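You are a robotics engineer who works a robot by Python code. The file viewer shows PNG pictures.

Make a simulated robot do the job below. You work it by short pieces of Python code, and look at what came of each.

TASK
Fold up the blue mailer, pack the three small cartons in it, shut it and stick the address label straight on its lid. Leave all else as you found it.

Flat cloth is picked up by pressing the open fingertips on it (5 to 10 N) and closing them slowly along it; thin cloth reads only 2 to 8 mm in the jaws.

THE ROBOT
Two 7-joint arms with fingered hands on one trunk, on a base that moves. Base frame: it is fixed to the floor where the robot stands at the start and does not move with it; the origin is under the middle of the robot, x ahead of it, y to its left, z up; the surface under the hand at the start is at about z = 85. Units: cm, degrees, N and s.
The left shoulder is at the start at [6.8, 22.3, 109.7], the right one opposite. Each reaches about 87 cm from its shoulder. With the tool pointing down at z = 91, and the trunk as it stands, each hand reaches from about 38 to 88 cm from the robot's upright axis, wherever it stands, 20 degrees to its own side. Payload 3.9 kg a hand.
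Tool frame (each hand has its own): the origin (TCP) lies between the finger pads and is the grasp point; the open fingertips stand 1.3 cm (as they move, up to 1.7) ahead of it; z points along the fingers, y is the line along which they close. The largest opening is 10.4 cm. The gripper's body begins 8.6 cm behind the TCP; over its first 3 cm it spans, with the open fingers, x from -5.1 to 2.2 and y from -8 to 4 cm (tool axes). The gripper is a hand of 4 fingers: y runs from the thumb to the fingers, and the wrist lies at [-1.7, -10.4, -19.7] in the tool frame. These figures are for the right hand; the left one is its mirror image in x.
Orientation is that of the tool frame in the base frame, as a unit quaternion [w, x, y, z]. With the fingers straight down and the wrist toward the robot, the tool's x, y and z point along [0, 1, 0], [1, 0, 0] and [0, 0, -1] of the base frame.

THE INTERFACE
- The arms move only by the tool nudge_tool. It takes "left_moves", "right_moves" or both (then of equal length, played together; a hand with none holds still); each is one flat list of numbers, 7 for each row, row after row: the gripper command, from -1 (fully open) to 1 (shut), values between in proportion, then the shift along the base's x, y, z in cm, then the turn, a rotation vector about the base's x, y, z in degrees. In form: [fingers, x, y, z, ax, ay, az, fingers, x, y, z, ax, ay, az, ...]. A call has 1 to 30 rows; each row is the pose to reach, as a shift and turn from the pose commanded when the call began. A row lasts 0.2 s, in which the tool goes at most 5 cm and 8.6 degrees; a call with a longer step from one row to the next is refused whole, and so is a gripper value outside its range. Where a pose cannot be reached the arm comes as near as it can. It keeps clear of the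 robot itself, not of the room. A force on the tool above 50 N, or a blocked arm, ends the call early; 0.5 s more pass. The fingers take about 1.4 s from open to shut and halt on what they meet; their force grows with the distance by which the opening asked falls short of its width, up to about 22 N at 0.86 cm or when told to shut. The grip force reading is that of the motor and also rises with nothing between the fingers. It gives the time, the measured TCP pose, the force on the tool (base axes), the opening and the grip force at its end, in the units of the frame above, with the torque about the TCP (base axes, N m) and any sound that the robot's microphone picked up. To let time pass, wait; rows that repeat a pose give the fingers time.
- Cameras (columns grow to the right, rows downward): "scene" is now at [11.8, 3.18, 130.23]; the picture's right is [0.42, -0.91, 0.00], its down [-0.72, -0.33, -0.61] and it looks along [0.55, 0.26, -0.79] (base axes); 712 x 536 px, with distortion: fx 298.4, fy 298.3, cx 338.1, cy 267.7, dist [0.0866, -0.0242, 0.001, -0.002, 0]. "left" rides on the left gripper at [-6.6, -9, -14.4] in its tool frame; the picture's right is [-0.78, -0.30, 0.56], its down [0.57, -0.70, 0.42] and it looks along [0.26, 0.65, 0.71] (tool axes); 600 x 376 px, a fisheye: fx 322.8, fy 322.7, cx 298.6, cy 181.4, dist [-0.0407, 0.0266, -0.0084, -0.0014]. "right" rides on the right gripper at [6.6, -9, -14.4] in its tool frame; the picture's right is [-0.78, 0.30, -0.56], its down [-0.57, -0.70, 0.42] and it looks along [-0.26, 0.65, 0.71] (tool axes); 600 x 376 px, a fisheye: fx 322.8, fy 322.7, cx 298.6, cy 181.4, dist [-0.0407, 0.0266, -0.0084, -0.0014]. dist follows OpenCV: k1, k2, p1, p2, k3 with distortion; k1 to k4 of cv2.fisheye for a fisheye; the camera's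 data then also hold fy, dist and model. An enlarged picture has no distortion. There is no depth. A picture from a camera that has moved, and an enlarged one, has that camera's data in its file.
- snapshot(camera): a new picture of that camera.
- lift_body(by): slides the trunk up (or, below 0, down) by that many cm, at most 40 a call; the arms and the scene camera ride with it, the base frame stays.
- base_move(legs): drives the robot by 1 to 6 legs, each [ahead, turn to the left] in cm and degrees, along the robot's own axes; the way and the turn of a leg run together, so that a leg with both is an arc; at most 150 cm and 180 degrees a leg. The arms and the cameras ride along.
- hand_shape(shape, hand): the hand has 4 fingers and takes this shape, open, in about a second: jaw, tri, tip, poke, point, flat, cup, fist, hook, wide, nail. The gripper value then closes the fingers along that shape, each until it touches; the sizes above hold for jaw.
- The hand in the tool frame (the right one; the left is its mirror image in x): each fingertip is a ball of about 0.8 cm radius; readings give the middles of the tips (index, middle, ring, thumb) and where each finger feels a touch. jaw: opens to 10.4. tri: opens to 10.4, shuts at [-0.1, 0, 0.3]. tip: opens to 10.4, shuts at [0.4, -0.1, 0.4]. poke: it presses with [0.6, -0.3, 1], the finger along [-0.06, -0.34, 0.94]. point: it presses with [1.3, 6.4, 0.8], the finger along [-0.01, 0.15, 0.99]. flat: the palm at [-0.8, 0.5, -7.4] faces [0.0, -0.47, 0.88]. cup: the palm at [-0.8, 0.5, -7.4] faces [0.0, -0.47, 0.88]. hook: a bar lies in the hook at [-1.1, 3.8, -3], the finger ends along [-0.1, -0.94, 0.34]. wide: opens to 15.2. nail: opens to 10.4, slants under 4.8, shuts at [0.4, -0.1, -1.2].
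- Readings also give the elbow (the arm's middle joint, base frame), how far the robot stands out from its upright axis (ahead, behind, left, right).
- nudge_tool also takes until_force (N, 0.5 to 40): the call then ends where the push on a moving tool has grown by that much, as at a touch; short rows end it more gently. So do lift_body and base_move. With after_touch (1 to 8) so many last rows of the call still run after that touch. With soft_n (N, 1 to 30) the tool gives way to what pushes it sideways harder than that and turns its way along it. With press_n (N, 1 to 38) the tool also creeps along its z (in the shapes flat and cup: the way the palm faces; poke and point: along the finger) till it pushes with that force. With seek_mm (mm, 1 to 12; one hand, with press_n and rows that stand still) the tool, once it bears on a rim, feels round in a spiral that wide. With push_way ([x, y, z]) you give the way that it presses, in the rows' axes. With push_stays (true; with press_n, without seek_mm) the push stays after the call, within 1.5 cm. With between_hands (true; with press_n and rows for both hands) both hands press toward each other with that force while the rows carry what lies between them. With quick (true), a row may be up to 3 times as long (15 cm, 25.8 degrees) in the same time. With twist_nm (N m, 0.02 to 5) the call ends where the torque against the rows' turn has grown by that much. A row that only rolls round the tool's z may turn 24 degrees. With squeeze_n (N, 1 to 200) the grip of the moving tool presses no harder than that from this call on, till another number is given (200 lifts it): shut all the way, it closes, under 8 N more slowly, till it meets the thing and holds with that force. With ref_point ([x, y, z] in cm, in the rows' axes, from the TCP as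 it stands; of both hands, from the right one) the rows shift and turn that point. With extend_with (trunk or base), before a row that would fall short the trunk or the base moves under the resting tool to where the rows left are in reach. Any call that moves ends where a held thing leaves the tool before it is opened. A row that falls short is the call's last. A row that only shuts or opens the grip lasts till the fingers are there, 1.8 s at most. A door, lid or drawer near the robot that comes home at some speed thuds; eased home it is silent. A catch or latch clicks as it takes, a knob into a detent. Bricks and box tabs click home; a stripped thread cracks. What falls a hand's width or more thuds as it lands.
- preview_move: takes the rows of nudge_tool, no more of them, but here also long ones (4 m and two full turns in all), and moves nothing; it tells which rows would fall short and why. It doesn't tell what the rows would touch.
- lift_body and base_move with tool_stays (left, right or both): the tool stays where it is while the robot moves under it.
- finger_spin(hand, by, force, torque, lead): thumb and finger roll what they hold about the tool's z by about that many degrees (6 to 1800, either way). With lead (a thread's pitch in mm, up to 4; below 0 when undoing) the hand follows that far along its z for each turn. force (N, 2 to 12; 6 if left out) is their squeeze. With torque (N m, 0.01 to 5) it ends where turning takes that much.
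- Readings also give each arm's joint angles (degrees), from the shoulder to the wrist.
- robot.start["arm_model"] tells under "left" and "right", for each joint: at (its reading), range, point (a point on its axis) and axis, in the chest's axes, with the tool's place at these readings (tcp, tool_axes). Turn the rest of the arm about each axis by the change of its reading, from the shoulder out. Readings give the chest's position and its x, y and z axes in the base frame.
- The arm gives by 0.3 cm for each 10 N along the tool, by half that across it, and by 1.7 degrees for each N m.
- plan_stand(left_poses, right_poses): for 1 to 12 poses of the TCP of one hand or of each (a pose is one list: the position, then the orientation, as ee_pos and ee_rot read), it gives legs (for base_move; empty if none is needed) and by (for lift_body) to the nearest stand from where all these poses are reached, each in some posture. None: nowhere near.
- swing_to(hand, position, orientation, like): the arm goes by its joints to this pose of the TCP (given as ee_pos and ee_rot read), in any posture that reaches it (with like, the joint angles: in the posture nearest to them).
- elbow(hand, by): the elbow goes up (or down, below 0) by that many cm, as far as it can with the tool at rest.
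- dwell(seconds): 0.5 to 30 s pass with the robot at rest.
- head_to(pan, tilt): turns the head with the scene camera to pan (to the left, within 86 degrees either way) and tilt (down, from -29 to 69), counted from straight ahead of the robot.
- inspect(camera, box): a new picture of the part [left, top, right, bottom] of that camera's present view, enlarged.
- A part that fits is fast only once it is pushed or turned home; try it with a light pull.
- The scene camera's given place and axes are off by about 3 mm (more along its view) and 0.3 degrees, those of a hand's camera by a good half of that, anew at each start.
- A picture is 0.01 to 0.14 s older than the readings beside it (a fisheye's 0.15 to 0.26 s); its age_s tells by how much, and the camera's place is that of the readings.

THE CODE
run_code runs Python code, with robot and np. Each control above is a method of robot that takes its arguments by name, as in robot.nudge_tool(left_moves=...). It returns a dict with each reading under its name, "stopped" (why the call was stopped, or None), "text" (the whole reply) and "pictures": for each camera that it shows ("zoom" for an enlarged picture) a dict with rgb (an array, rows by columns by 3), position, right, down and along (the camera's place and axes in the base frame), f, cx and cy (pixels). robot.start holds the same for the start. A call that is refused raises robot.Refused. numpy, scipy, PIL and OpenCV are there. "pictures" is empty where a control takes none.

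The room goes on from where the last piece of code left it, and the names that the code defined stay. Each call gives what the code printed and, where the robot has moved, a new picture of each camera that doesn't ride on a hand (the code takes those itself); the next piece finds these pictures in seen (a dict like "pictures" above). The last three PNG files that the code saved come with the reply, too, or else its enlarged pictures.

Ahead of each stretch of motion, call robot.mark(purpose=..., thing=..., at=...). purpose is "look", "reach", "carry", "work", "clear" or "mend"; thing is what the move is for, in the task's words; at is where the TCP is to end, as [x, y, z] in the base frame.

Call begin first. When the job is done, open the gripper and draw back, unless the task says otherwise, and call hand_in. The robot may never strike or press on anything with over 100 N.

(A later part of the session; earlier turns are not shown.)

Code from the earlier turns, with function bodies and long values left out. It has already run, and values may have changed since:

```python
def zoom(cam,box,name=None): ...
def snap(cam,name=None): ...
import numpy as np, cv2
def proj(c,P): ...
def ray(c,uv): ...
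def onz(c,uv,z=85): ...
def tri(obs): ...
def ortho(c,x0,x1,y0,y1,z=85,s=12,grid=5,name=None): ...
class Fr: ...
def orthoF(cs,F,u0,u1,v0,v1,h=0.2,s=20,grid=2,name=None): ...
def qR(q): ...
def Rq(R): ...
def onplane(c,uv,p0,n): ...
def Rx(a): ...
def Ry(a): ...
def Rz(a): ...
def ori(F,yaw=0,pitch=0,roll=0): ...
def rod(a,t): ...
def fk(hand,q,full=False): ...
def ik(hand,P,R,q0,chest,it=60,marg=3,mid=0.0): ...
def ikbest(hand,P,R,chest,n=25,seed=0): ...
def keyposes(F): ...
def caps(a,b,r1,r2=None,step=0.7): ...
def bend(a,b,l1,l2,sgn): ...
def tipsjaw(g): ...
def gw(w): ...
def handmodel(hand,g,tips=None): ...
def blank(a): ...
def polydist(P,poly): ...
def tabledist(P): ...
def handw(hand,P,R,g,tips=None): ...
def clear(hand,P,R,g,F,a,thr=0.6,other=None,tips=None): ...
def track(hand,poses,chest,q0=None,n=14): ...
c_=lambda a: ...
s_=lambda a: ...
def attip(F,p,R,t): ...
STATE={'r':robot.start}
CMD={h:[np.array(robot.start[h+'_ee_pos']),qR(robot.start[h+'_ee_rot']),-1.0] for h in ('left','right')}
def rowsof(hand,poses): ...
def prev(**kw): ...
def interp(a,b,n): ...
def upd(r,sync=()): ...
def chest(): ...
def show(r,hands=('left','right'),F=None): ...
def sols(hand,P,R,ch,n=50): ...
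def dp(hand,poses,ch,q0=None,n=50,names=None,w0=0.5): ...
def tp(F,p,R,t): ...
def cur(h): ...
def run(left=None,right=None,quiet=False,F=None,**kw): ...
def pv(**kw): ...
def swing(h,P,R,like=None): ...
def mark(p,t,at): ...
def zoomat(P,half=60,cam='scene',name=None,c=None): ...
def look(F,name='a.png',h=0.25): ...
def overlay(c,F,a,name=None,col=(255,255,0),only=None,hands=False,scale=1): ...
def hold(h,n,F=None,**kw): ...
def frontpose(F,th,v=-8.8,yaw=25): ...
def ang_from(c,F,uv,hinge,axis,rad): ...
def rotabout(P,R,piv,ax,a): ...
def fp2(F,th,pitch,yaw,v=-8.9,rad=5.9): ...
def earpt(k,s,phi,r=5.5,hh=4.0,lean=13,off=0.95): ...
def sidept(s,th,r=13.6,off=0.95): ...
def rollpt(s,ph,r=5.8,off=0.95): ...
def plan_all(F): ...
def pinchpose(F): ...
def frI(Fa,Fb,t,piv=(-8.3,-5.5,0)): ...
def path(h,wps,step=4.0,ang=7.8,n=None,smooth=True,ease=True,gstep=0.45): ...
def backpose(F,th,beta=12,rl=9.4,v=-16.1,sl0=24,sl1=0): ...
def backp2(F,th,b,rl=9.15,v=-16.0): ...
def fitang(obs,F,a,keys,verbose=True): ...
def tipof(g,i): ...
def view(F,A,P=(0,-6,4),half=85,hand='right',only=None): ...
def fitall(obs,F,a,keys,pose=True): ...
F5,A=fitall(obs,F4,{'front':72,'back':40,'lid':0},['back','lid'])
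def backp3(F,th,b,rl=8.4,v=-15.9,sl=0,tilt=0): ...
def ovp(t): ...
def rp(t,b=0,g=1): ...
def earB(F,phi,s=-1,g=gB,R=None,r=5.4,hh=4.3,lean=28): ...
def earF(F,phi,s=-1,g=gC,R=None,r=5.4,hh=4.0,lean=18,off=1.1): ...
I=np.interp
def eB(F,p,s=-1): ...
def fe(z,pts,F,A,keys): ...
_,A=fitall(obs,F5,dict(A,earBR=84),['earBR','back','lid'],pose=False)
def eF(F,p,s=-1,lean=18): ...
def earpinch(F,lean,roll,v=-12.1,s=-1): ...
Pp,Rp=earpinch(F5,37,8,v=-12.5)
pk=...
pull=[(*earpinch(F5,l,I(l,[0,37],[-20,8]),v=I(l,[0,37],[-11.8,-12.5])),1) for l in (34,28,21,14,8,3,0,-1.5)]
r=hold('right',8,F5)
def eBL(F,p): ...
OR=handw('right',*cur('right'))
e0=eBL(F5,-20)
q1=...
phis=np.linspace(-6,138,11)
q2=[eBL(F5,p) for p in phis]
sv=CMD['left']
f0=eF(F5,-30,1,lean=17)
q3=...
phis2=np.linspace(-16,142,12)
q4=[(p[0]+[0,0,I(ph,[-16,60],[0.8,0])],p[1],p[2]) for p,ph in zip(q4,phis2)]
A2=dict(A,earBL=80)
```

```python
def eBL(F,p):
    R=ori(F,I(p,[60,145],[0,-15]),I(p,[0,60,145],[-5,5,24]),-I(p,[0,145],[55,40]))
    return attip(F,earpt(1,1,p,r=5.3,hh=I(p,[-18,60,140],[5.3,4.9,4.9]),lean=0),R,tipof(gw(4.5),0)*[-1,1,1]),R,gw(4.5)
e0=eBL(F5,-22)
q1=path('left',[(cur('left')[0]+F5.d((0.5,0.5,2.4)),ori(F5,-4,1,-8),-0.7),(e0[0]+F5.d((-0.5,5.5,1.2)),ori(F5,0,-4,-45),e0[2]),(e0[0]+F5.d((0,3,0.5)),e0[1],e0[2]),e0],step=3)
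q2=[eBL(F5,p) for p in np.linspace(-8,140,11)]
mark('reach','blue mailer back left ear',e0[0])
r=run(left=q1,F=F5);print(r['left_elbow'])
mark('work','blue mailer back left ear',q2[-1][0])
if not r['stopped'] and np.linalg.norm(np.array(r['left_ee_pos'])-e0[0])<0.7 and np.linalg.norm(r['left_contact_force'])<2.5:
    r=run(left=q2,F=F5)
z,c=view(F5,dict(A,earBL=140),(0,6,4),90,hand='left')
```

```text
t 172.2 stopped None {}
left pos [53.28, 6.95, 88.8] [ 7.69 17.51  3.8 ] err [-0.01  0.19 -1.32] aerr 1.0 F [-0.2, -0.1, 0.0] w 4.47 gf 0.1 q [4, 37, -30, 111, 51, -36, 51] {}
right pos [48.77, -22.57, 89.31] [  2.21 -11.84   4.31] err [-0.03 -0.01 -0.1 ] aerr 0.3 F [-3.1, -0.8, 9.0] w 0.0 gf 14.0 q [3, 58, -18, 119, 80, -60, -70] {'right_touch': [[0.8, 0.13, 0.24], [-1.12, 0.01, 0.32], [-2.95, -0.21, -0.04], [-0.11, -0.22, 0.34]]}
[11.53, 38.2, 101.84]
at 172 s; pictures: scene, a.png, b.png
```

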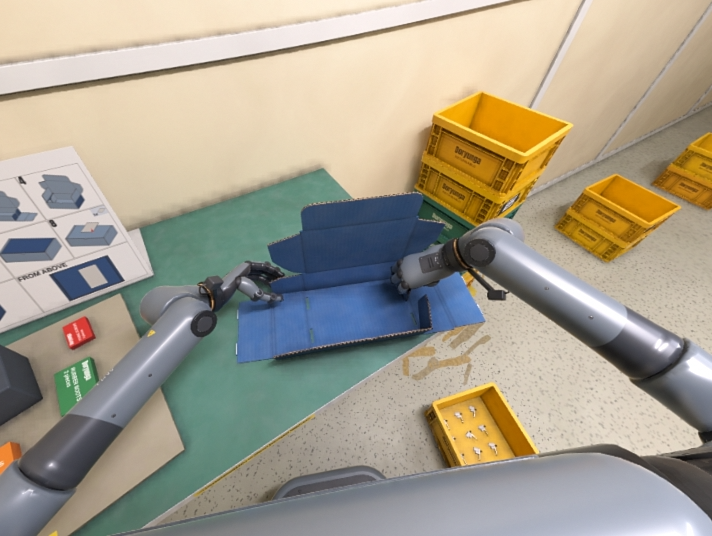

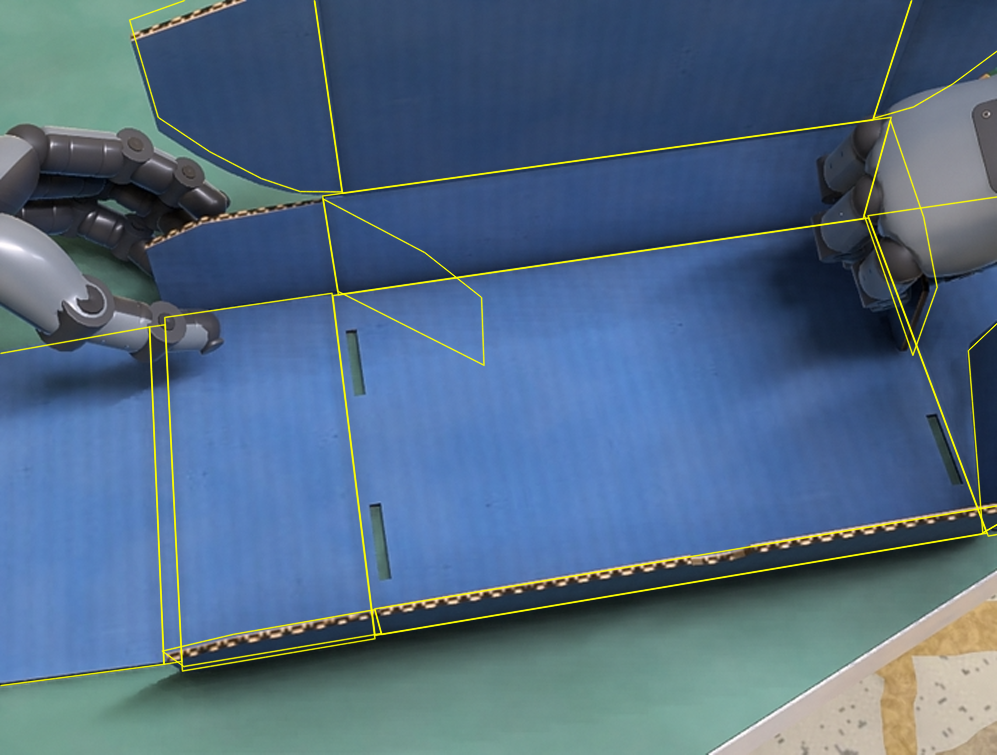

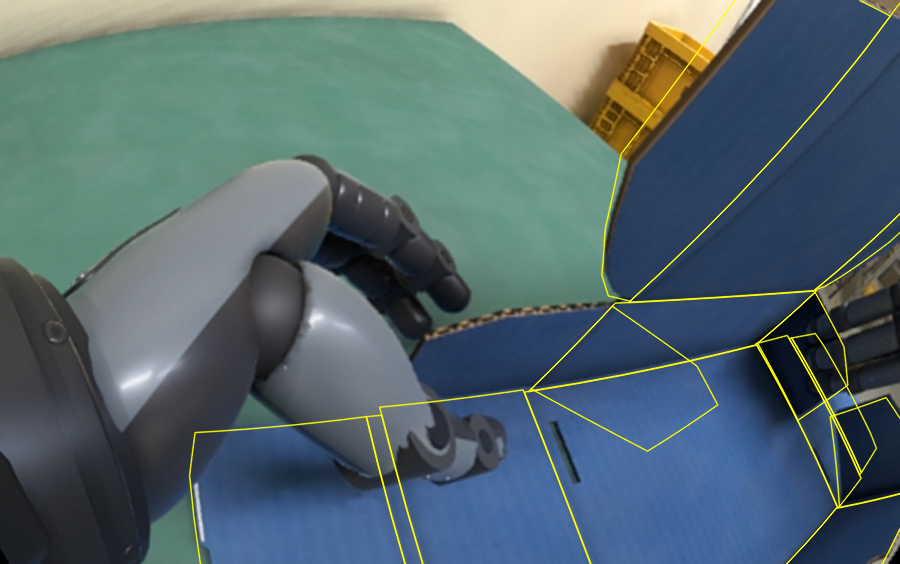

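```python
upd(STATE['r'],('left',))
r=run(left=q2,F=F5)
z,c=view(F5,dict(A,earBL=140),(0,6,4),90,hand='left')
```

```text
t 175.6 stopped None {}
left pos [47.15, -0.83, 88.54] [1.3  9.94 3.54] err [-0.09 -0.11  0.01] aerr 0.3 F [-0.5, 0.4, -1.4] w 4.5 gf 0.1 q [-6, 30, -41, 116, 19, -20, 38] {'left_touch': [None, [0.93, 4.96, -0.14], None, None]}
right pos [48.91, -22.7, 89.35] [  2.35 -11.98   4.35] err [ 0.11 -0.14 -0.06] aerr 0.4 F [1.1, -0.9, 7.1] w 0.0 gf 13.8 q [3, 58, -18, 119, 80, -60, -70] {'right_touch': [[0.77, 0.09, 0.27], [-1.1, -0.11, 0.26], [-2.96, -0.39, 0.0], [0.03, -0.35, 0.39]]}
at 176 s; pictures: scene, a.png, b.png
```

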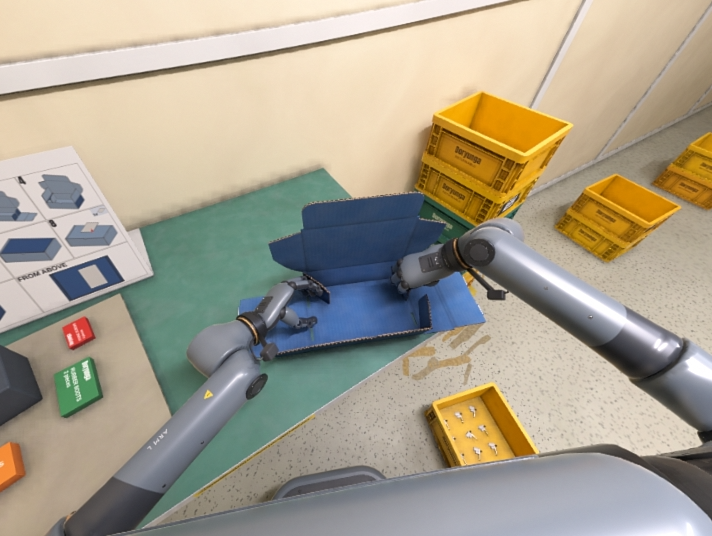

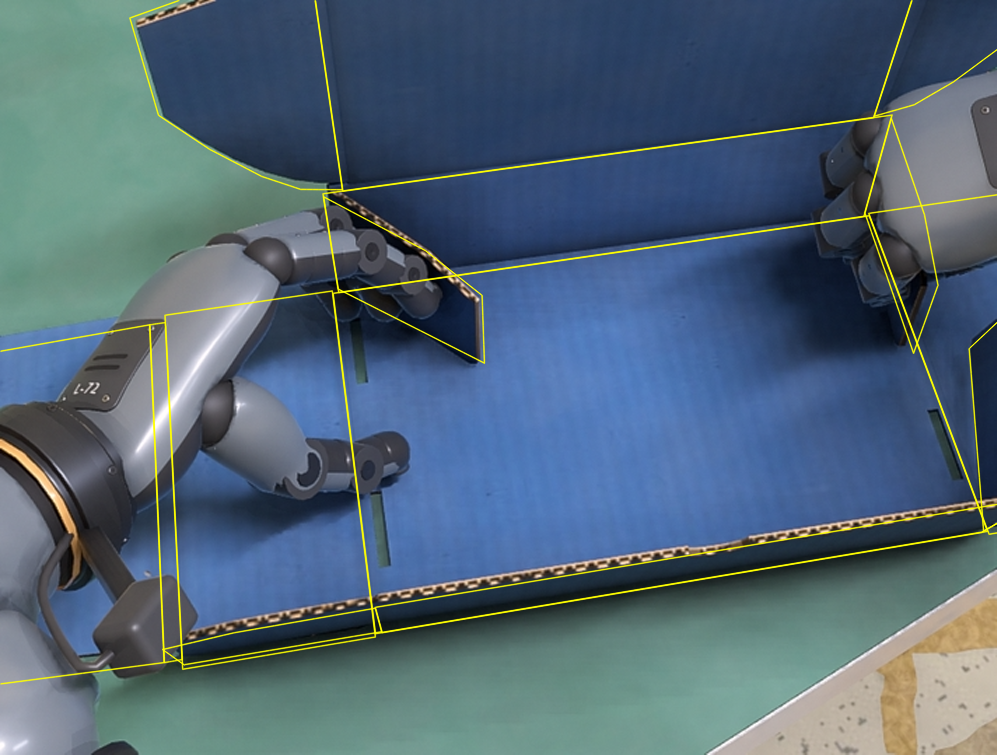

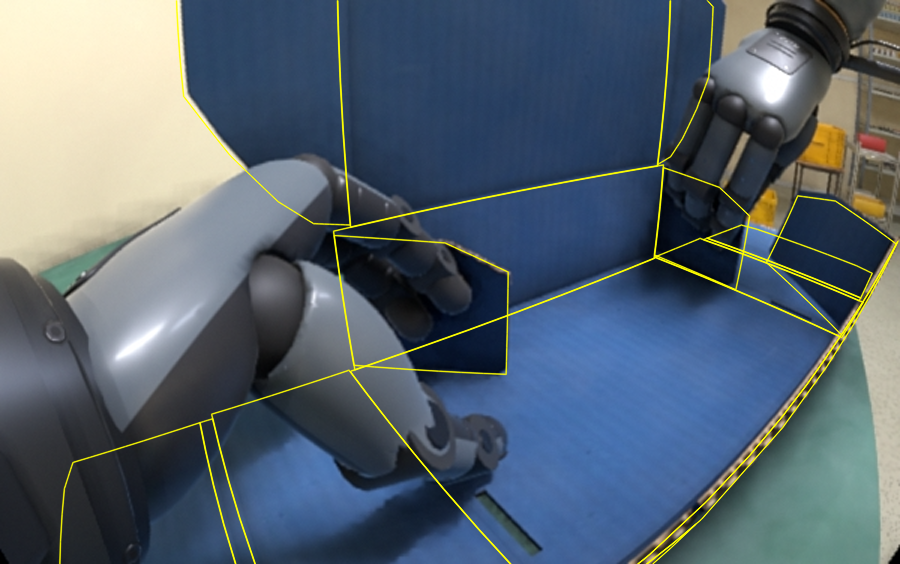

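```python
def P2(z,pts,k=1.4): return [(z,(u/k,v/k),n,q) for (u,v),n,q in pts]
F6,A_=fitall(P2(z,[((381,529),'floor',(-4.15,11.62)),((362,382),'floor',(2.6,11.62)),((945,444),'floor',(-4.15,-11.62)),((186,636),'earFL',(-13.4,19.4)),((720,550),'front',(-14.1,0))][:3]),F5,A,[])
f0=eF(F6,-30,1,lean=17)
q3=[eBL(F5,p) for p in (124,108,92)]
sv=CMD['left'];CMD['left']=list(q3[-1])
q3+=path('left',[(CMD['left'][0]+F6.d((-1,3.2,0.6)),CMD['left'][1],gw(4.5)),(F6.w((-4,22,6.3)),ori(F6,-7,14,-45),gw(4.2)),(F6.w((-10,22.8,5.5)),ori(F6,-10,18,-43),gw(4.2)),(f0[0]+F6.d((-0.3,2.5,1.2)),f0[1],f0[2]),(f0[0]+[0,0,0.9],f0[1],f0[2])],step=3)
CMD['left']=sv
phis2=np.linspace(-16,144,12);q4=[eF(F6,p,1,lean=17) for p in phis2];q4=[(p[0]+[0,0,I(ph,[-16,60],[0.9,0])],p[1],p[2]) for p,ph in zip(q4,phis2)]
mark('reach','blue mailer front left ear',f0[0])
r=run(left=q3,F=F6);print(r['left_elbow'])
mark('work','blue mailer front left ear',q4[-1][0])
if not r['stopped'] and np.linalg.norm(np.array(r['left_ee_pos'])-q3[-1][0])<0.7 and np.linalg.norm(r['left_contact_force'])<2.5:
    r=run(left=q4,F=F6)
A.update(earBL=80)
z,c=view(F6,dict(A,earFL=142),(0,6,4),90,hand='left')
```

```text
F [ 46.57 -11.  ] 1.24 {} res [0, 0, 1, 0, -1, 0]
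t 178.5 stopped None {}
left pos [30.93, 6.01, 87.76] [-15.27  17.35   2.76] err [ 0.02 -0.08 -0.07] aerr 0.3 F [0.2, -0.4, 0.0] w 4.41 gf 0.2 q [-38, 46, -37, 135, 22, -6, 27] {}
right pos [48.91, -22.69, 89.33] [  2.09 -11.74   4.33] err [ 0.11 -0.13 -0.08] aerr 0.4 F [-0.7, -0.7, 7.9] w 0.0 gf 13.7 q [3, 58, -18, 119, 80, -60, -70] {'right_touch': [[0.78, 0.06, 0.29], [-1.03, -0.03, 0.29], [-2.9, -0.33, -0.04], [-0.07, -0.33, 0.32]]}
[-8.57, 40.54, 108.5]
t 181.5 stopped None {}
left pos [38.41, -2.29, 89.45] [-7.97  8.89  4.45] err [ 0.12 -0.22  0.06] aerr 0.2 F [-0.6, -0.5, -0.8] w 3.71 gf 0.2 q [-25, 12, -48, 128, -19, -51, 51] {'left_touch': [[-1.02, 1.98, 0.57], None, None, [-0.23, -1.11, -0.05]]}
right pos [48.93, -22.67, 89.32] [  2.11 -11.72   4.32] err [ 0.13 -0.11 -0.09] aerr 0.4 F [0.7, 0.0, 7.3] w 0.0 gf 14.1 q [4, 58, -18, 119, 80, -60, -69] {'right_touch': [[0.78, 0.02, 0.23], [-0.96, -0.15, 0.38], [-2.88, -0.32, 0.02], [0.06, -0.34, 0.25]]}
at 182 s; pictures: scene, a.png, b.png
```

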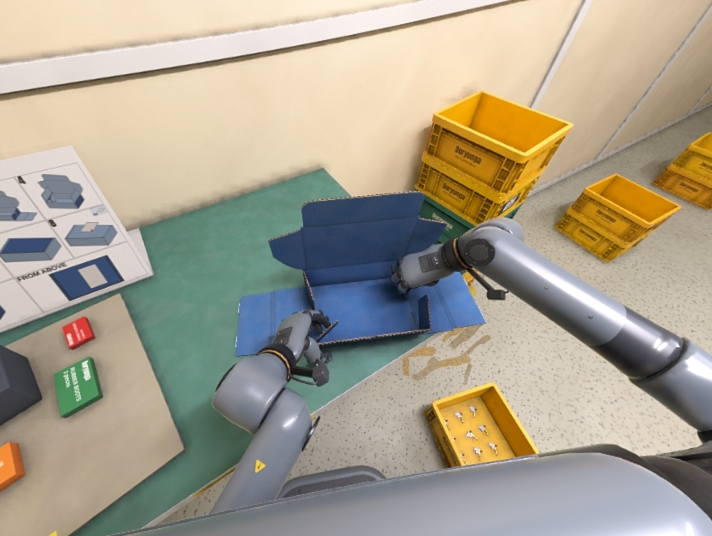

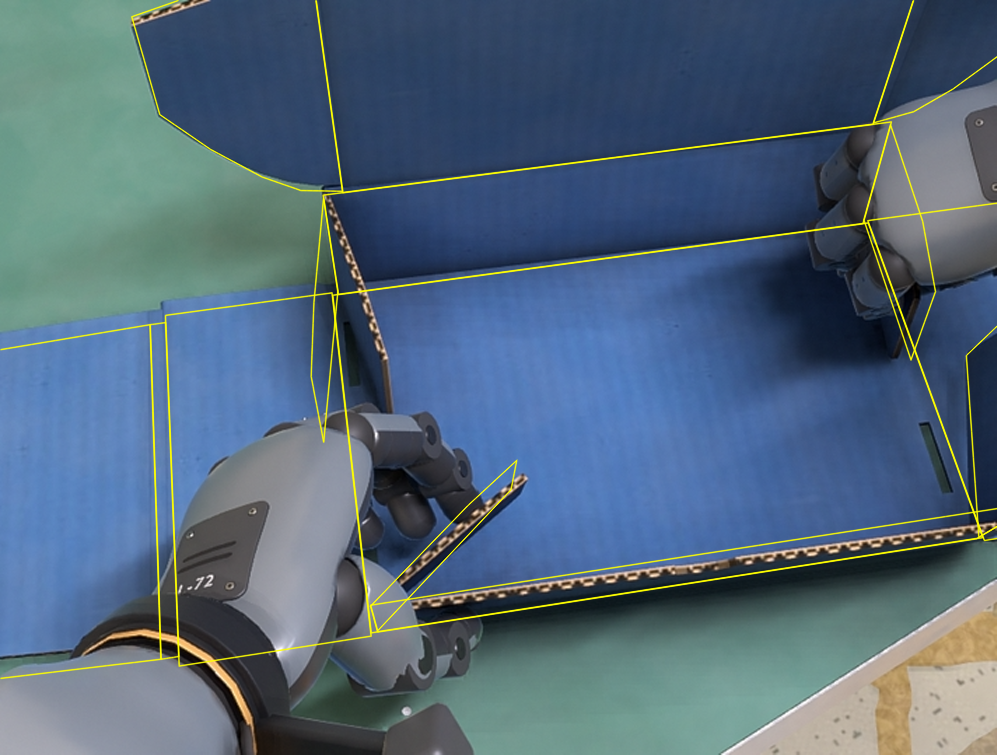

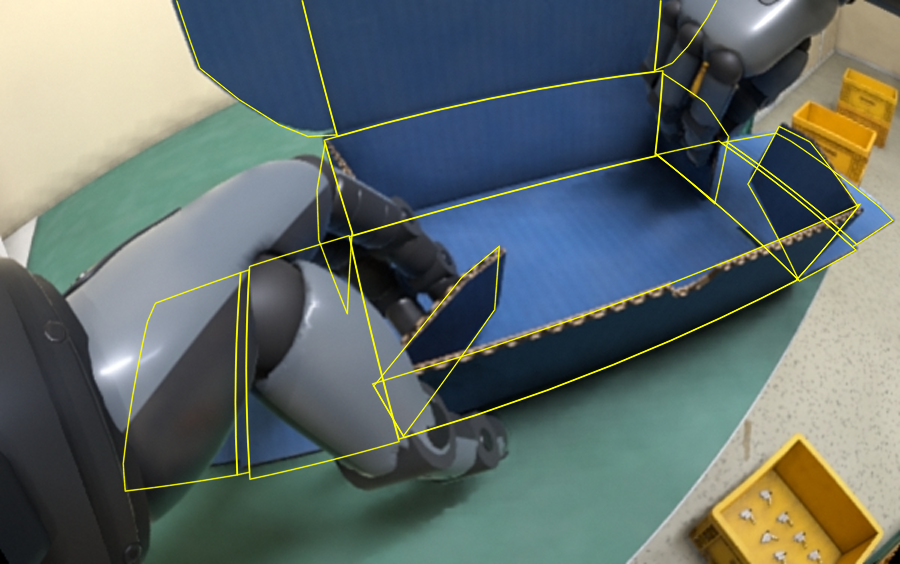

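```python
obs=P2(z,[((162,302),'sideL',(8.0,19.5)),((348,322),'floor',(5.8,11.62)),((925,423),'floor',(-2.6,-11.62)),((945,492),'floor',(-5.75,-11.62)),((329,193),'back',(15.15,11.95)),((385,356),'earBL',(13.4,19.4)),((133,22),'flapL',(27.6,17.4)),((525,477),'earFL',(-13.4,19.4)),((725,567),'front',(-15.15,-1.1))])+P2(c,[((502,248),'earFL',(-13.4,19.4)),((860,208),'front',(-15.15,-11.95)),((328,138),'back',(15.15,11.95))],1.5)
F7,A7=fitall(obs,F6,dict(A,earFL=142),['back','lid','earBL','front','earFL'])
print(F6.l(F7.o),F7.a-F6.a)
```

```text
F [ 46.83 -10.86] -0.13 {'back': np.float64(92.5), 'lid': np.float64(4.9), 'earBL': np.float64(104.0), 'front': np.float64(68.9), 'earFL': np.float64(146.5)} res [3, -1, 1, 0, -2, 1, 0, 1, -4, -3, 1, 2, -1, 0, -3, -2, 5, -4, 3, 4, 2, 5, -3, 0]
[0.26353477 0.13246533 0.        ] -1.3750436157961299
at 182 s; pictures: none, as the robot has not moved
```

```python
A=dict(A7,earFL=85,earBR=95)
def tl(F,p,pitch,roll,w,yaw=0,i=3):
    R=ori(F,yaw,pitch,roll);g=gw(w);return attip(F,p,R,tipof(g,i)*[-1,1,1]),R,g
W=[tl(F7,(-11.6,10.2,4.9),24,-16,6),tl(F7,(-11.9,9.8,5.9),15,0,10.4),tl(F7,(-10.3,9.8,6.3),13,0,10.4),tl(F7,(-8.95,9.8,6.45),10.5,0,10.4)]
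q5=path('left',W,step=1.6)
for p in q5:
    Wd,_,N=handw('left',*p);print(np.round(F7.l(Wd[N=='middle'][0]),1),np.round(F7.l(Wd[N=='thumb'][0]),1),clear('left',*p,F7,A,thr=0.6,other=OR))
pv(left=q5)
```

```text
[-5.3 10.2  4.7] [-11.6   9.1   4.2] ['earFL/ring -0.9']
[-4.9 10.9  6.1] [-11.7   9.8   4.7] ['earFL/middleM -0.2']
[-4.5 11.2  7.4] [-11.6  10.2   4.9] ['earFL/middleM 0.0']
[-3.1 11.1  8.2] [-12.   10.1   5.3] ['earFL/ring -0.1']
[-1.1 10.9  8.6] [-12.    9.8   5.7] ['front/thumbM 0.5']
[ 0.8 10.9  8.7] [-11.    9.8   6.2] ['front/thumbM -0.3']
[ 2.1 10.9  8.6] [-9.7  9.8  6.4] ['front/thumb -0.3']
[ 2.9 10.9  8.3] [-8.9  9.8  6.5] ['front/thumb 0.4']
left 8 ['every row is in reach']
at 182 s; pictures: scene
```

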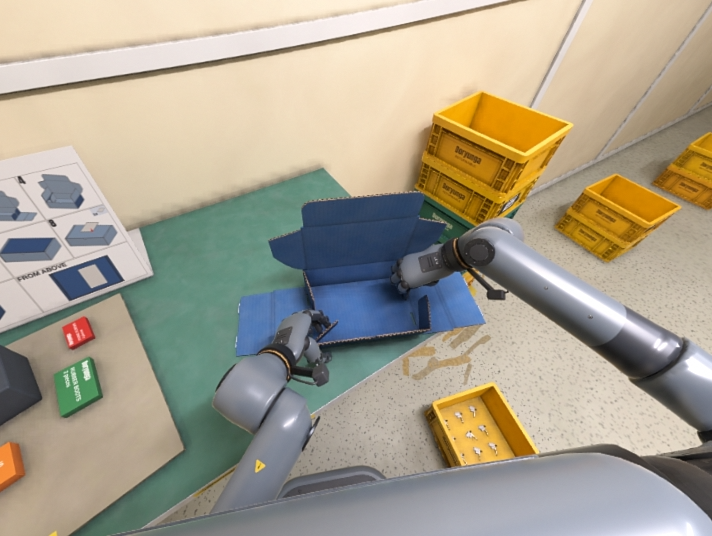

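```python
W=[tl(F7,(-11.6,10.2,5.0),30,-14,6),tl(F7,(-11.9,9.8,5.9),20,0,10.4),tl(F7,(-10.3,9.8,6.3),14,0,10.4),tl(F7,(-8.95,9.8,6.45),10.5,0,10.4)]
q5=path('left',W,step=1.6)
mark('reach','blue mailer front and back walls',q5[-1][0])
r=run(left=q5,F=F7);print(r['left_fingertips'])
z,c=view(F7,dict(A,front=89),(0,6,4),90,hand='left');c2=snap('right');overlay(c2,F7,dict(A,front=89),'c.png',scale=1.5);
```

```text
t 184.3 stopped None {}
left pos [43.79, -1.17, 92.68] [-3.06  9.69  7.68] err [ 0.01 -0.11  0.04] aerr 0.1 F [-0.8, 0.2, 0.7] w 9.56 gf 0.0 q [-6, 2, -52, 118, -38, -79, 45] {'left_touch': [None, None, None, [-0.11, -5.71, -0.77]]}
right pos [48.91, -22.66, 89.3] [  2.11 -11.79   4.3 ] err [ 0.11 -0.1  -0.11] aerr 0.5 F [0.5, 0.3, 6.9] w 0.0 gf 13.9 q [4, 58, -18, 119, 80, -60, -69] {'right_touch': [[0.87, 0.12, 0.23], [-0.98, -0.04, 0.31], [-2.87, -0.35, 0.07], [-0.04, -0.34, 0.26]]}
[[-1.2, 5.78, 0.34], [1.01, 5.93, 0.44], [3.55, 5.89, 0.13], [-0.16, -6.64, -0.05]]
at 185 s; pictures: scene, a.png, b.png, c.png
```

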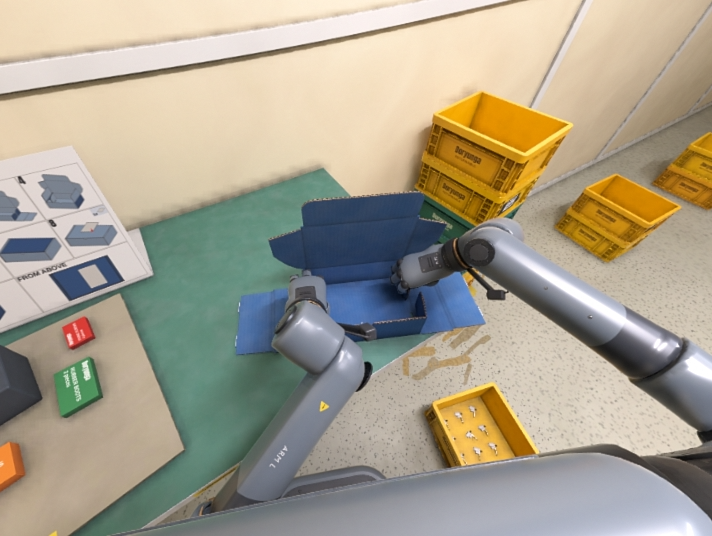

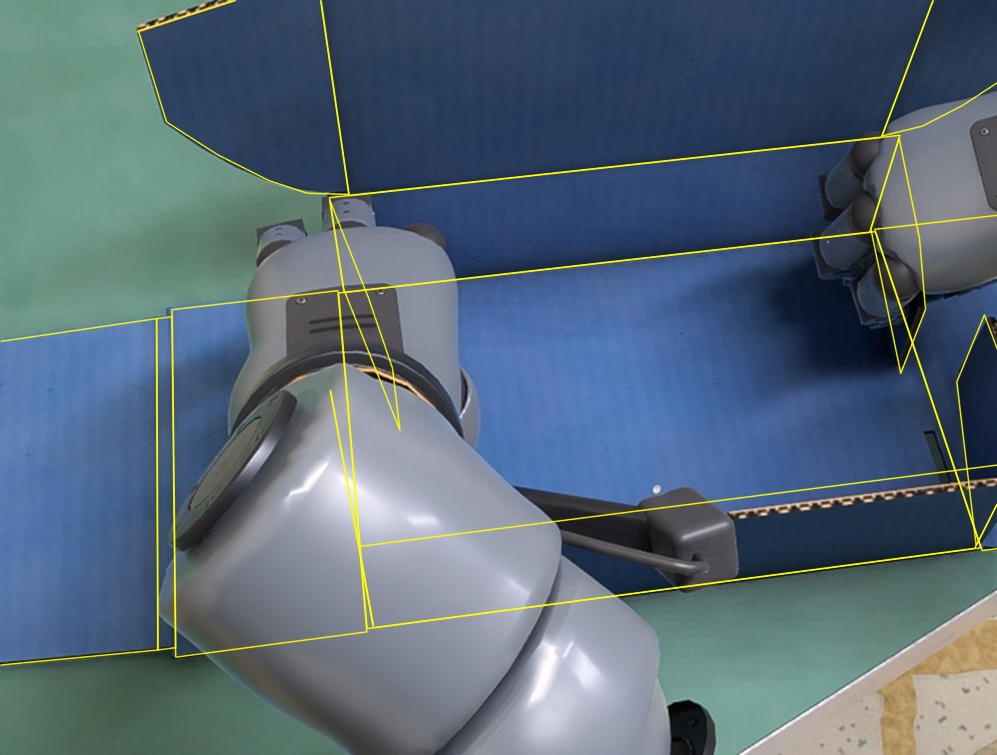

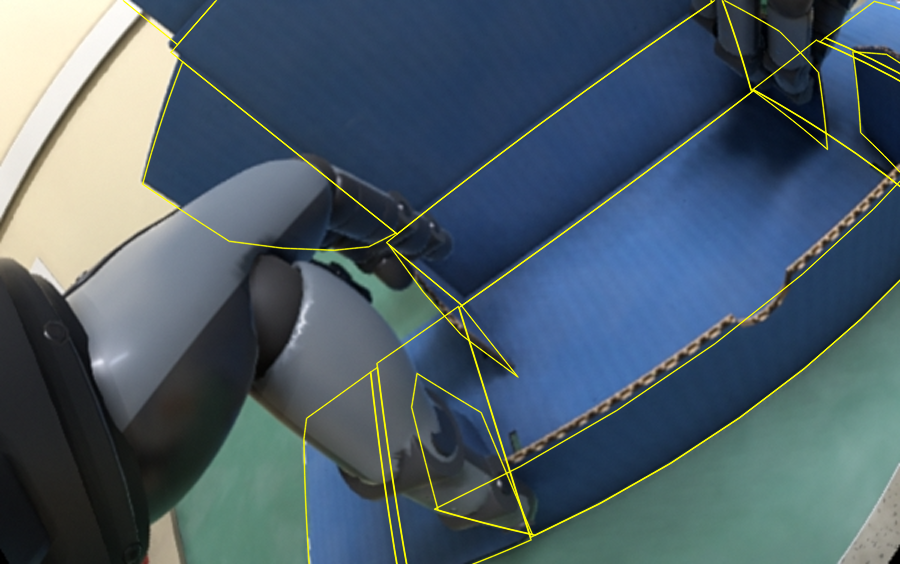

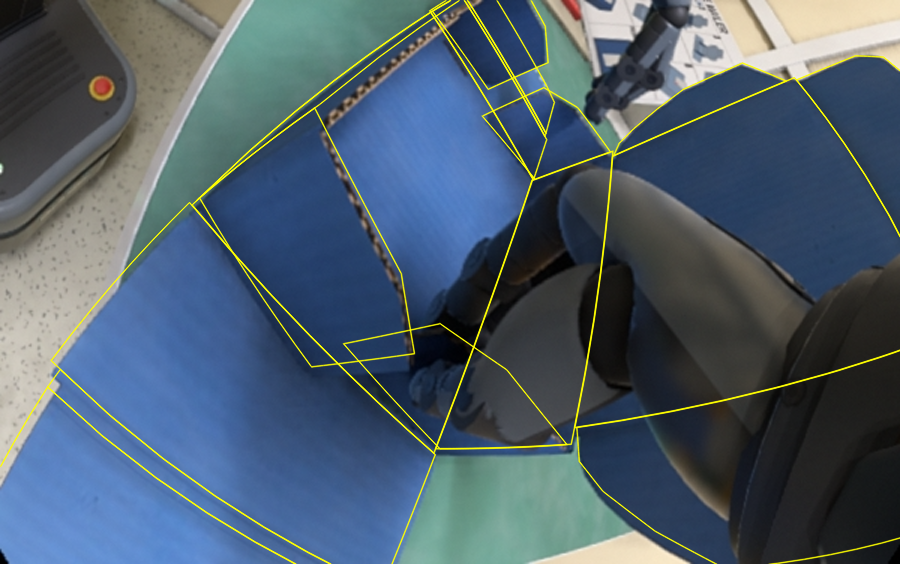

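```python
Wt=tl(F7,(-8.3,9.85,6.6),6.8,0,9.8)
mark('work','blue mailer front and back walls',Wt[0])
r=run(left=path('left',[Wt],n=2),quiet=True)
r=run(left=[cur('left')]*6,press_n=7,push_way=[0,0,-1],push_stays=True,F=F7);print(r['left_fingertips'])
def touchw(r,h,F):
    P=np.array(r[h+'_ee_pos']);R=qR(r[h+'_ee_rot'])
    return [None if t is None else np.round(F.l(P+R@np.array(t)),2).tolist() for t in r.get(h+'_touch',[None]*4)]
print(touchw(r,'left',F7))
A['front']=89
z,c=view(F7,A,(0,-2,4),100,hand='left');zoomat(F7.w((3,11,7)),45,cam='left',name='c.png');
```

```text
t 187.9 stopped None {}
left pos [44.17, -1.04, 92.08] [-2.68  9.82  7.08] err [0. 0. 0.] aerr 0.0 F [-2.8, 0.2, 7.0] w 8.97 gf 0.1 q [-2, 4, -52, 117, -33, -83, 46] {'left_mean force': [-1.95, 0.02, 5.01], 'left_touch': [None, [0.8, 6.02, 1.16], None, [-0.09, -4.55, 0.22]]}
right pos [48.95, -22.69, 89.31] [  2.15 -11.82   4.31] err [ 0.15 -0.13 -0.1 ] aerr 0.3 F [2.3, 0.7, 6.5] w 0.0 gf 14.0 q [4, 58, -18, 119, 80, -60, -70] {'right_mean force': [2.13, 0.81, 7.41], 'right_touch': [[0.77, 0.1, 0.29], [-1.06, -0.15, 0.28], [-2.93, -0.35, 0.01], [-0.16, -0.29, 0.33]]}
[[-1.21, 5.56, 0.4], [1.09, 5.79, 0.39], [3.41, 5.71, 0.17], [-0.15, -5.24, 0.25]]
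[None, [3.44, 10.61, 6.72], None, [-7.16, 9.74, 6.26]]
at 189 s; pictures: scene, a.png, b.png, c.png
```

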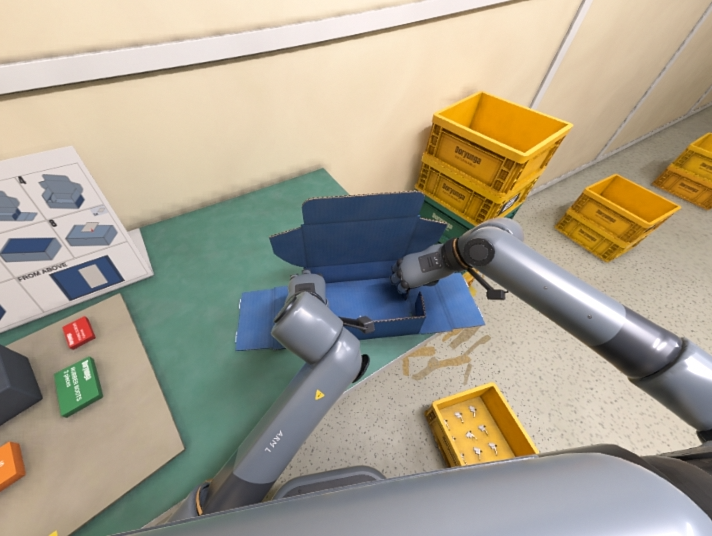

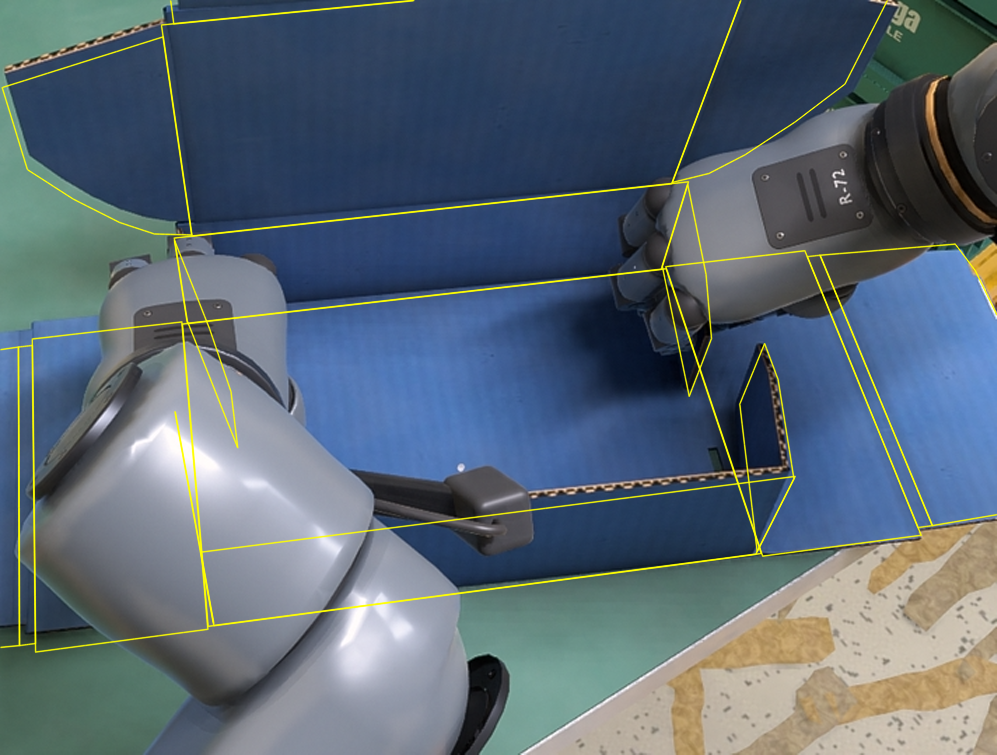

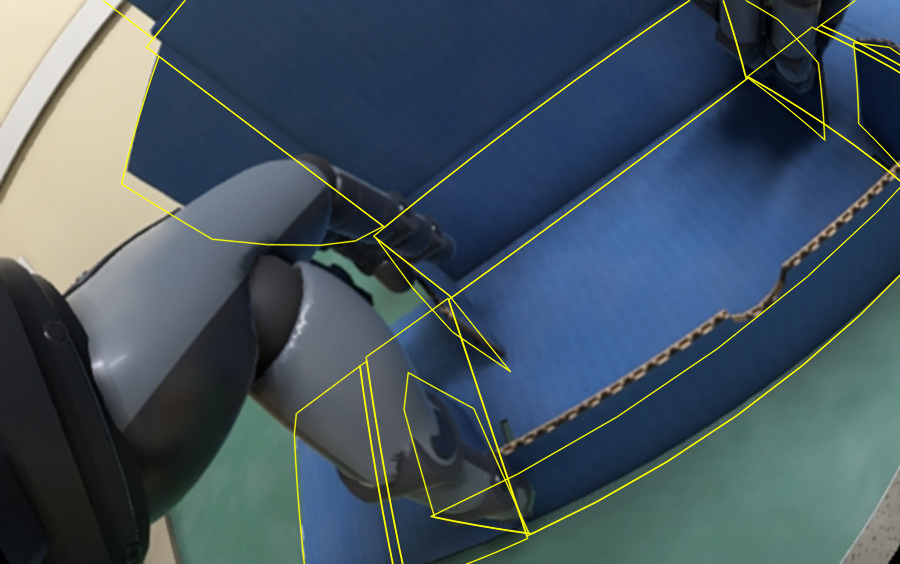

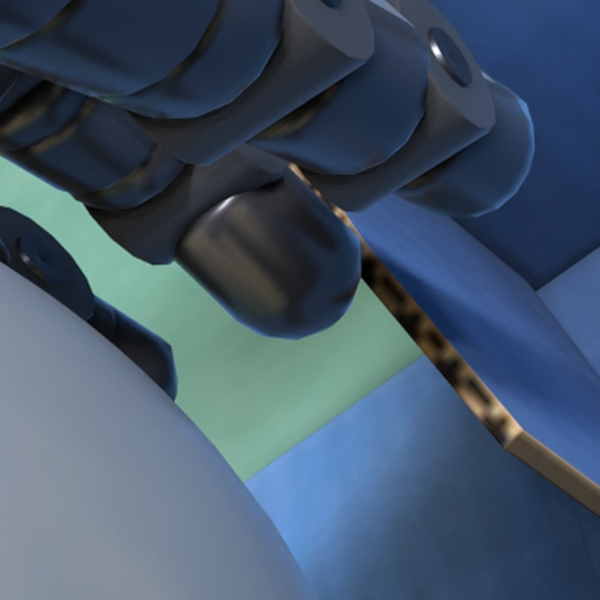

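```python
obs=P2(z,[((32,322),'sideL',(8.0,19.5)),((36,630),'sideL',(-8.0,19.5)),((920,539),'sideR',(-8.0,-19.5)),((808,256),'sideR',(8.0,-19.5)),((953,251),'innerR',(7.35,-27.25)),((712,449),'floor',(-2.6,-11.62)),((178,222),'back',(15.15,11.95)),((4,73),'flapL',(27.6,17.4)),((786,468),'front',(-15.15,-11.95)),((764,345),'earFR',(-13.4,-19.4))])
F8,A8=fitall(obs,F7,A,['back','lid','front','earFR'])
def sidegeom(s,tb,ph,rf=4.7,rt=5.3):
    d=lambda a:np.array([c_(a),s_(a)]);n=lambda a:np.array([s_(a),-c_(a)])
    O=np.array([12.22,0.12]);C2=O+7.28*d(tb)+0.67*d(tb+ph/2)
    return C2+rf*d(tb+ph)+0.98*n(tb+ph),O+rt*d(tb)+0.95*n(tb)
def sidepose(F,s,fw,pitch,w,yaw=90,u=0.4,roll=0):
    R=ori(F,-s*yaw,pitch,roll);g=gw(w)
    return attip(F,(u,s*fw[0],fw[1]),R,tipof(g,1)*[-s,1,1]),R,g
def twopose(F,s,tb,ph,rf,rt,u=0.4,dw=0):
    f,t=sidegeom(s,tb,ph,rf,rt);d=f-t
    return sidepose(F,s,f,np.degrees(np.arctan2(d[1],-d[0])),np.linalg.norm(d)-1.6+dw,u=u)
s=-1
st0=sidepose(F8,s,(25.7,-2.7),40,10.4,62,u=2.5)
ph1=[(-5,0,40,10.4,62,2.5,5.5),(3,2,41,10.4,63,2.5,5.4),(12,9,43,10.0,65,2.3,5.2),(22,16,46,9.2,68,2.0,5.0),(32,22,49,8.3,72,1.6,4.8),(43,26,52,7.5,76,1.2,4.7),(54,30,55,6.8,80,0.8,4.7),(65,33,58,6.3,84,0.6,4.7),(76,37,60,6.1,87,0.4,4.7),(85,41,60,6.1,90,0.4,4.7)]
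up=[sidepose(F8,s,sidegeom(s,tb,ph,rf)[0],p,w,y,u) for tb,ph,p,w,y,u,rf in ph1]
ph2=[(90,47,4.7,5.4),(90,58,4.7,5.4),(90,69,4.7,5.4),(90,80,4.7,5.4),(90,91,4.7,5.4),(90,102,4.7,5.3),(90,113,4.7,5.1),(90,124,4.7,4.9),(90,135,4.7,4.6),(90,146,4.7,4.2),(90,157,4.7,3.7),(90,168,4.7,3.2),(90,180,4.7,2.8)]
ov=[twopose(F8,s,*a) for a in ph2]
AT=dict(A8,back=86,front=87,earBR=84,earFR=82,earFL=85)
upd(STATE['r'],('left',));OL=handw('left',*cur('left'))
P_,R_,_=cur('right')
go=path('right',[(P_+[0,0,0.6],R_,gw(3.5)),(P_+F8.d((-0.8,-0.5,6.3)),ori(F8,88,4,-15),gw(5)),sidepose(F8,s,(22,9),25,9,74,u=2),sidepose(F8,s,(29.8,1.5),38,10.4,63,u=2.5),sidepose(F8,s,(28.6,-2.5),40,10.4,62,u=2.5),st0],step=3.2)
for p in go: print(np.round(F8.l(p[0]),1),clear('right',*p,F8,AT,thr=0.8))
for a,p in list(zip(ph1,up))+list(zip(ph2,ov)): print(a[:2],np.round(F8.l(p[0]),1),round((1-p[2])*5.2,1),clear('right',*p,F8,dict(AT,sideR=max(a[0],0),rollR=a[1],earBR=90,earFR=90),thr=0.6,other=OL))
pv(right=go+up+ov)
```

```text
F [ 47.17 -10.84] -1.61 {'back': np.float64(90.9), 'lid': np.float64(7.8), 'front': np.float64(91.8), 'earFR': np.float64(77.5)} res [2, 1, -5, 2, -2, 0, 0, -3, 5, -2, 0, 0, -1, 0, 1, 0, 0, 0, 0, -1]
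[  2.  -11.7   4.5] ['earBR/thumb -0.2']
[  1.9 -11.7   5.4] []
[  1.4 -12.    9.7] []
[  0.9 -12.8  10.6] []
[  0.5 -15.7  10.1] []
[  0.1 -19.8   9.2] []
[ -0.3 -24.    8.1] []
[ -0.5 -27.1   6.8] []
[ -0.6 -30.    4.6] []
[ -0.7 -32.5   1.7] []
[ -0.7 -33.7  -1.5] []
[ -0.7 -33.   -5.2] []
[ -0.8 -31.3  -6.2] ['innerR/indexM 0.7']
[ -0.7 -29.5  -6.3] ['innerR/indexP -0.3']
(-5, 0) [ -0.7 -29.3  -5.6] 10.4 ['innerR/indexP -0.9']
(3, 2) [ -0.7 -29.4  -3.6] 10.4 ['innerR/indexM -1.0']
(12, 9) [ -0.6 -28.8  -0.9] 10.0 ['innerR/indexM -1.0']
(22, 16) [ -0.5 -27.4   1.9] 9.2 ['innerR/indexM -0.7']
(32, 22) [ -0.5 -25.5   4.3] 8.3 ['innerR/index -0.4']
(43, 26) [ -0.6 -23.3   6.3] 7.5 ['innerR/index -0.3']
(54, 30) [ -0.8 -20.7   8. ] 6.8 ['innerR/index -0.2']
(65, 33) [ -0.7 -18.    9. ] 6.3 ['innerR/index -0.1']
(76, 37) [ -0.8 -15.2   9.4] 6.1 ['innerR/index 0.1']
(85, 41) [ -0.7 -13.    9.3] 6.1 ['innerR/middle 0.1']
(90, 47) [ -0.7 -11.5   8.9] 6.0 ['earFR/thumb 0.5', 'sideR/thumb 0.3', 'innerR/middle 0.1']
(90, 58) [ -0.7 -11.1   8.7] 5.9 ['earFR/thumb 0.5', 'sideR/thumb 0.2', 'innerR/middle 0.1']
(90, 69) [ -0.7 -10.8   8.3] 5.8 ['earFR/thumb 0.5', 'sideR/thumb 0.2', 'innerR/middle 0.1']
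(90, 80) [ -0.7 -10.5   7.9] 5.6 ['earFR/thumb 0.5', 'sideR/thumb 0.2', 'innerR/middle 0.1']
(90, 91) [ -0.7 -10.3   7.5] 5.3 ['earFR/thumb 0.5', 'sideR/thumb 0.2', 'innerR/middle 0.1']
(90, 102) [ -0.7 -10.2   7. ] 5.1 ['earFR/thumb 0.4', 'sideR/thumb 0.2', 'innerR/middle 0.1']
(90, 113) [ -0.7 -10.2   6.4] 4.8 ['earFR/thumb 0.4', 'sideR/thumb 0.2', 'innerR/middle 0.1']
(90, 124) [ -0.7 -10.2   5.9] 4.5 ['earFR/thumb 0.4', 'sideR/thumb 0.1', 'innerR/middle 0.1']
(90, 135) [ -0.7 -10.4   5.3] 4.0 ['earFR/thumb 0.4', 'sideR/thumb 0.1', 'spineR/thumbM 0.6', 'innerR/index 0.1']
(90, 146) [ -0.7 -10.6   4.7] 3.4 ['earFR/thumb 0.4', 'sideR/thumb 0.1', 'innerR/index 0.1']
(90, 157) [ -0.7 -11.    4.1] 2.8 ['earFR/thumb 0.4', 'sideR/thumb 0.1', 'innerR/index 0.1']
(90, 168) [ -0.7 -11.4   3.6] 2.0 ['earFR/thumb 0.4', 'sideR/thumb 0.1', 'innerR/index 0.1']
(90, 180) [ -0.7 -11.8   3.2] 1.0 ['earFR/thumb 0.4', 'earBR/middle 0.5', 'sideR/thumb 0.1', 'innerR/index 0.1']
right 30 ['every row is in reach']
at 191 s; pictures: scene
```

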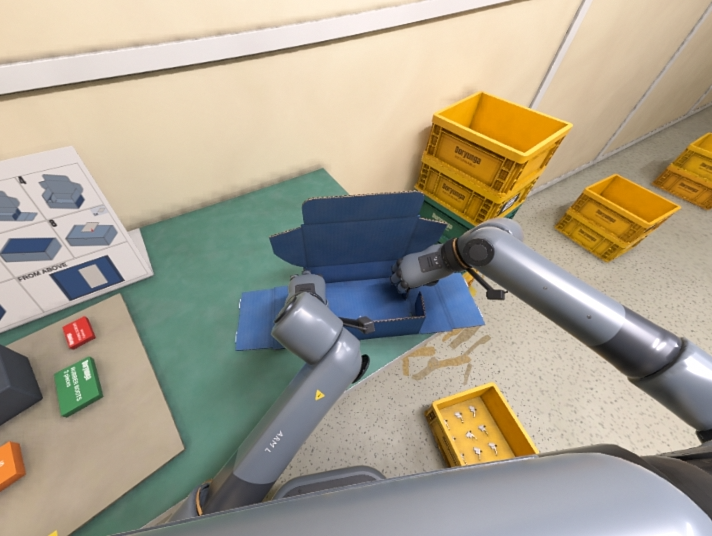

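```python
upd(STATE['r'],('right',));CMD['right'][0]=CMD['right'][0]-[0,0,0.42]
mark('reach','blue mailer right side wall',st0[0])
r=run(right=go[:10],F=F8);print(r['left_fingertips'],touchw(r,'left',F8))
z,c=view(F8,dict(AT,back=91,front=91),(0,-2,4),100,hand='right')
```

```text
t 194.1 stopped None {}
left pos [44.22, -1.21, 90.17] [-3.22  9.55  5.17] err [ 0.05 -0.17 -1.91] aerr 0.8 F [0.6, 0.3, 0.3] w 9.27 gf 0.0 q [-3, 4, -51, 115, -32, -81, 48] {}
right pos [45.4, -43.39, 86.7] [ -0.85 -32.58   1.7 ] err [-0.16 -0.11  0.04] aerr 0.6 F [-0.4, -0.7, 0.5] w 9.86 gf 0.1 q [-1, 50, 12, 70, 120, -87, -93] {}
[[-1.21, 5.56, 0.4], [1.09, 5.79, 0.39], [3.41, 5.71, 0.17], [-0.01, -5.72, 0.24]] [None, None, None, None]
at 194 s; pictures: scene, a.png, b.png
```

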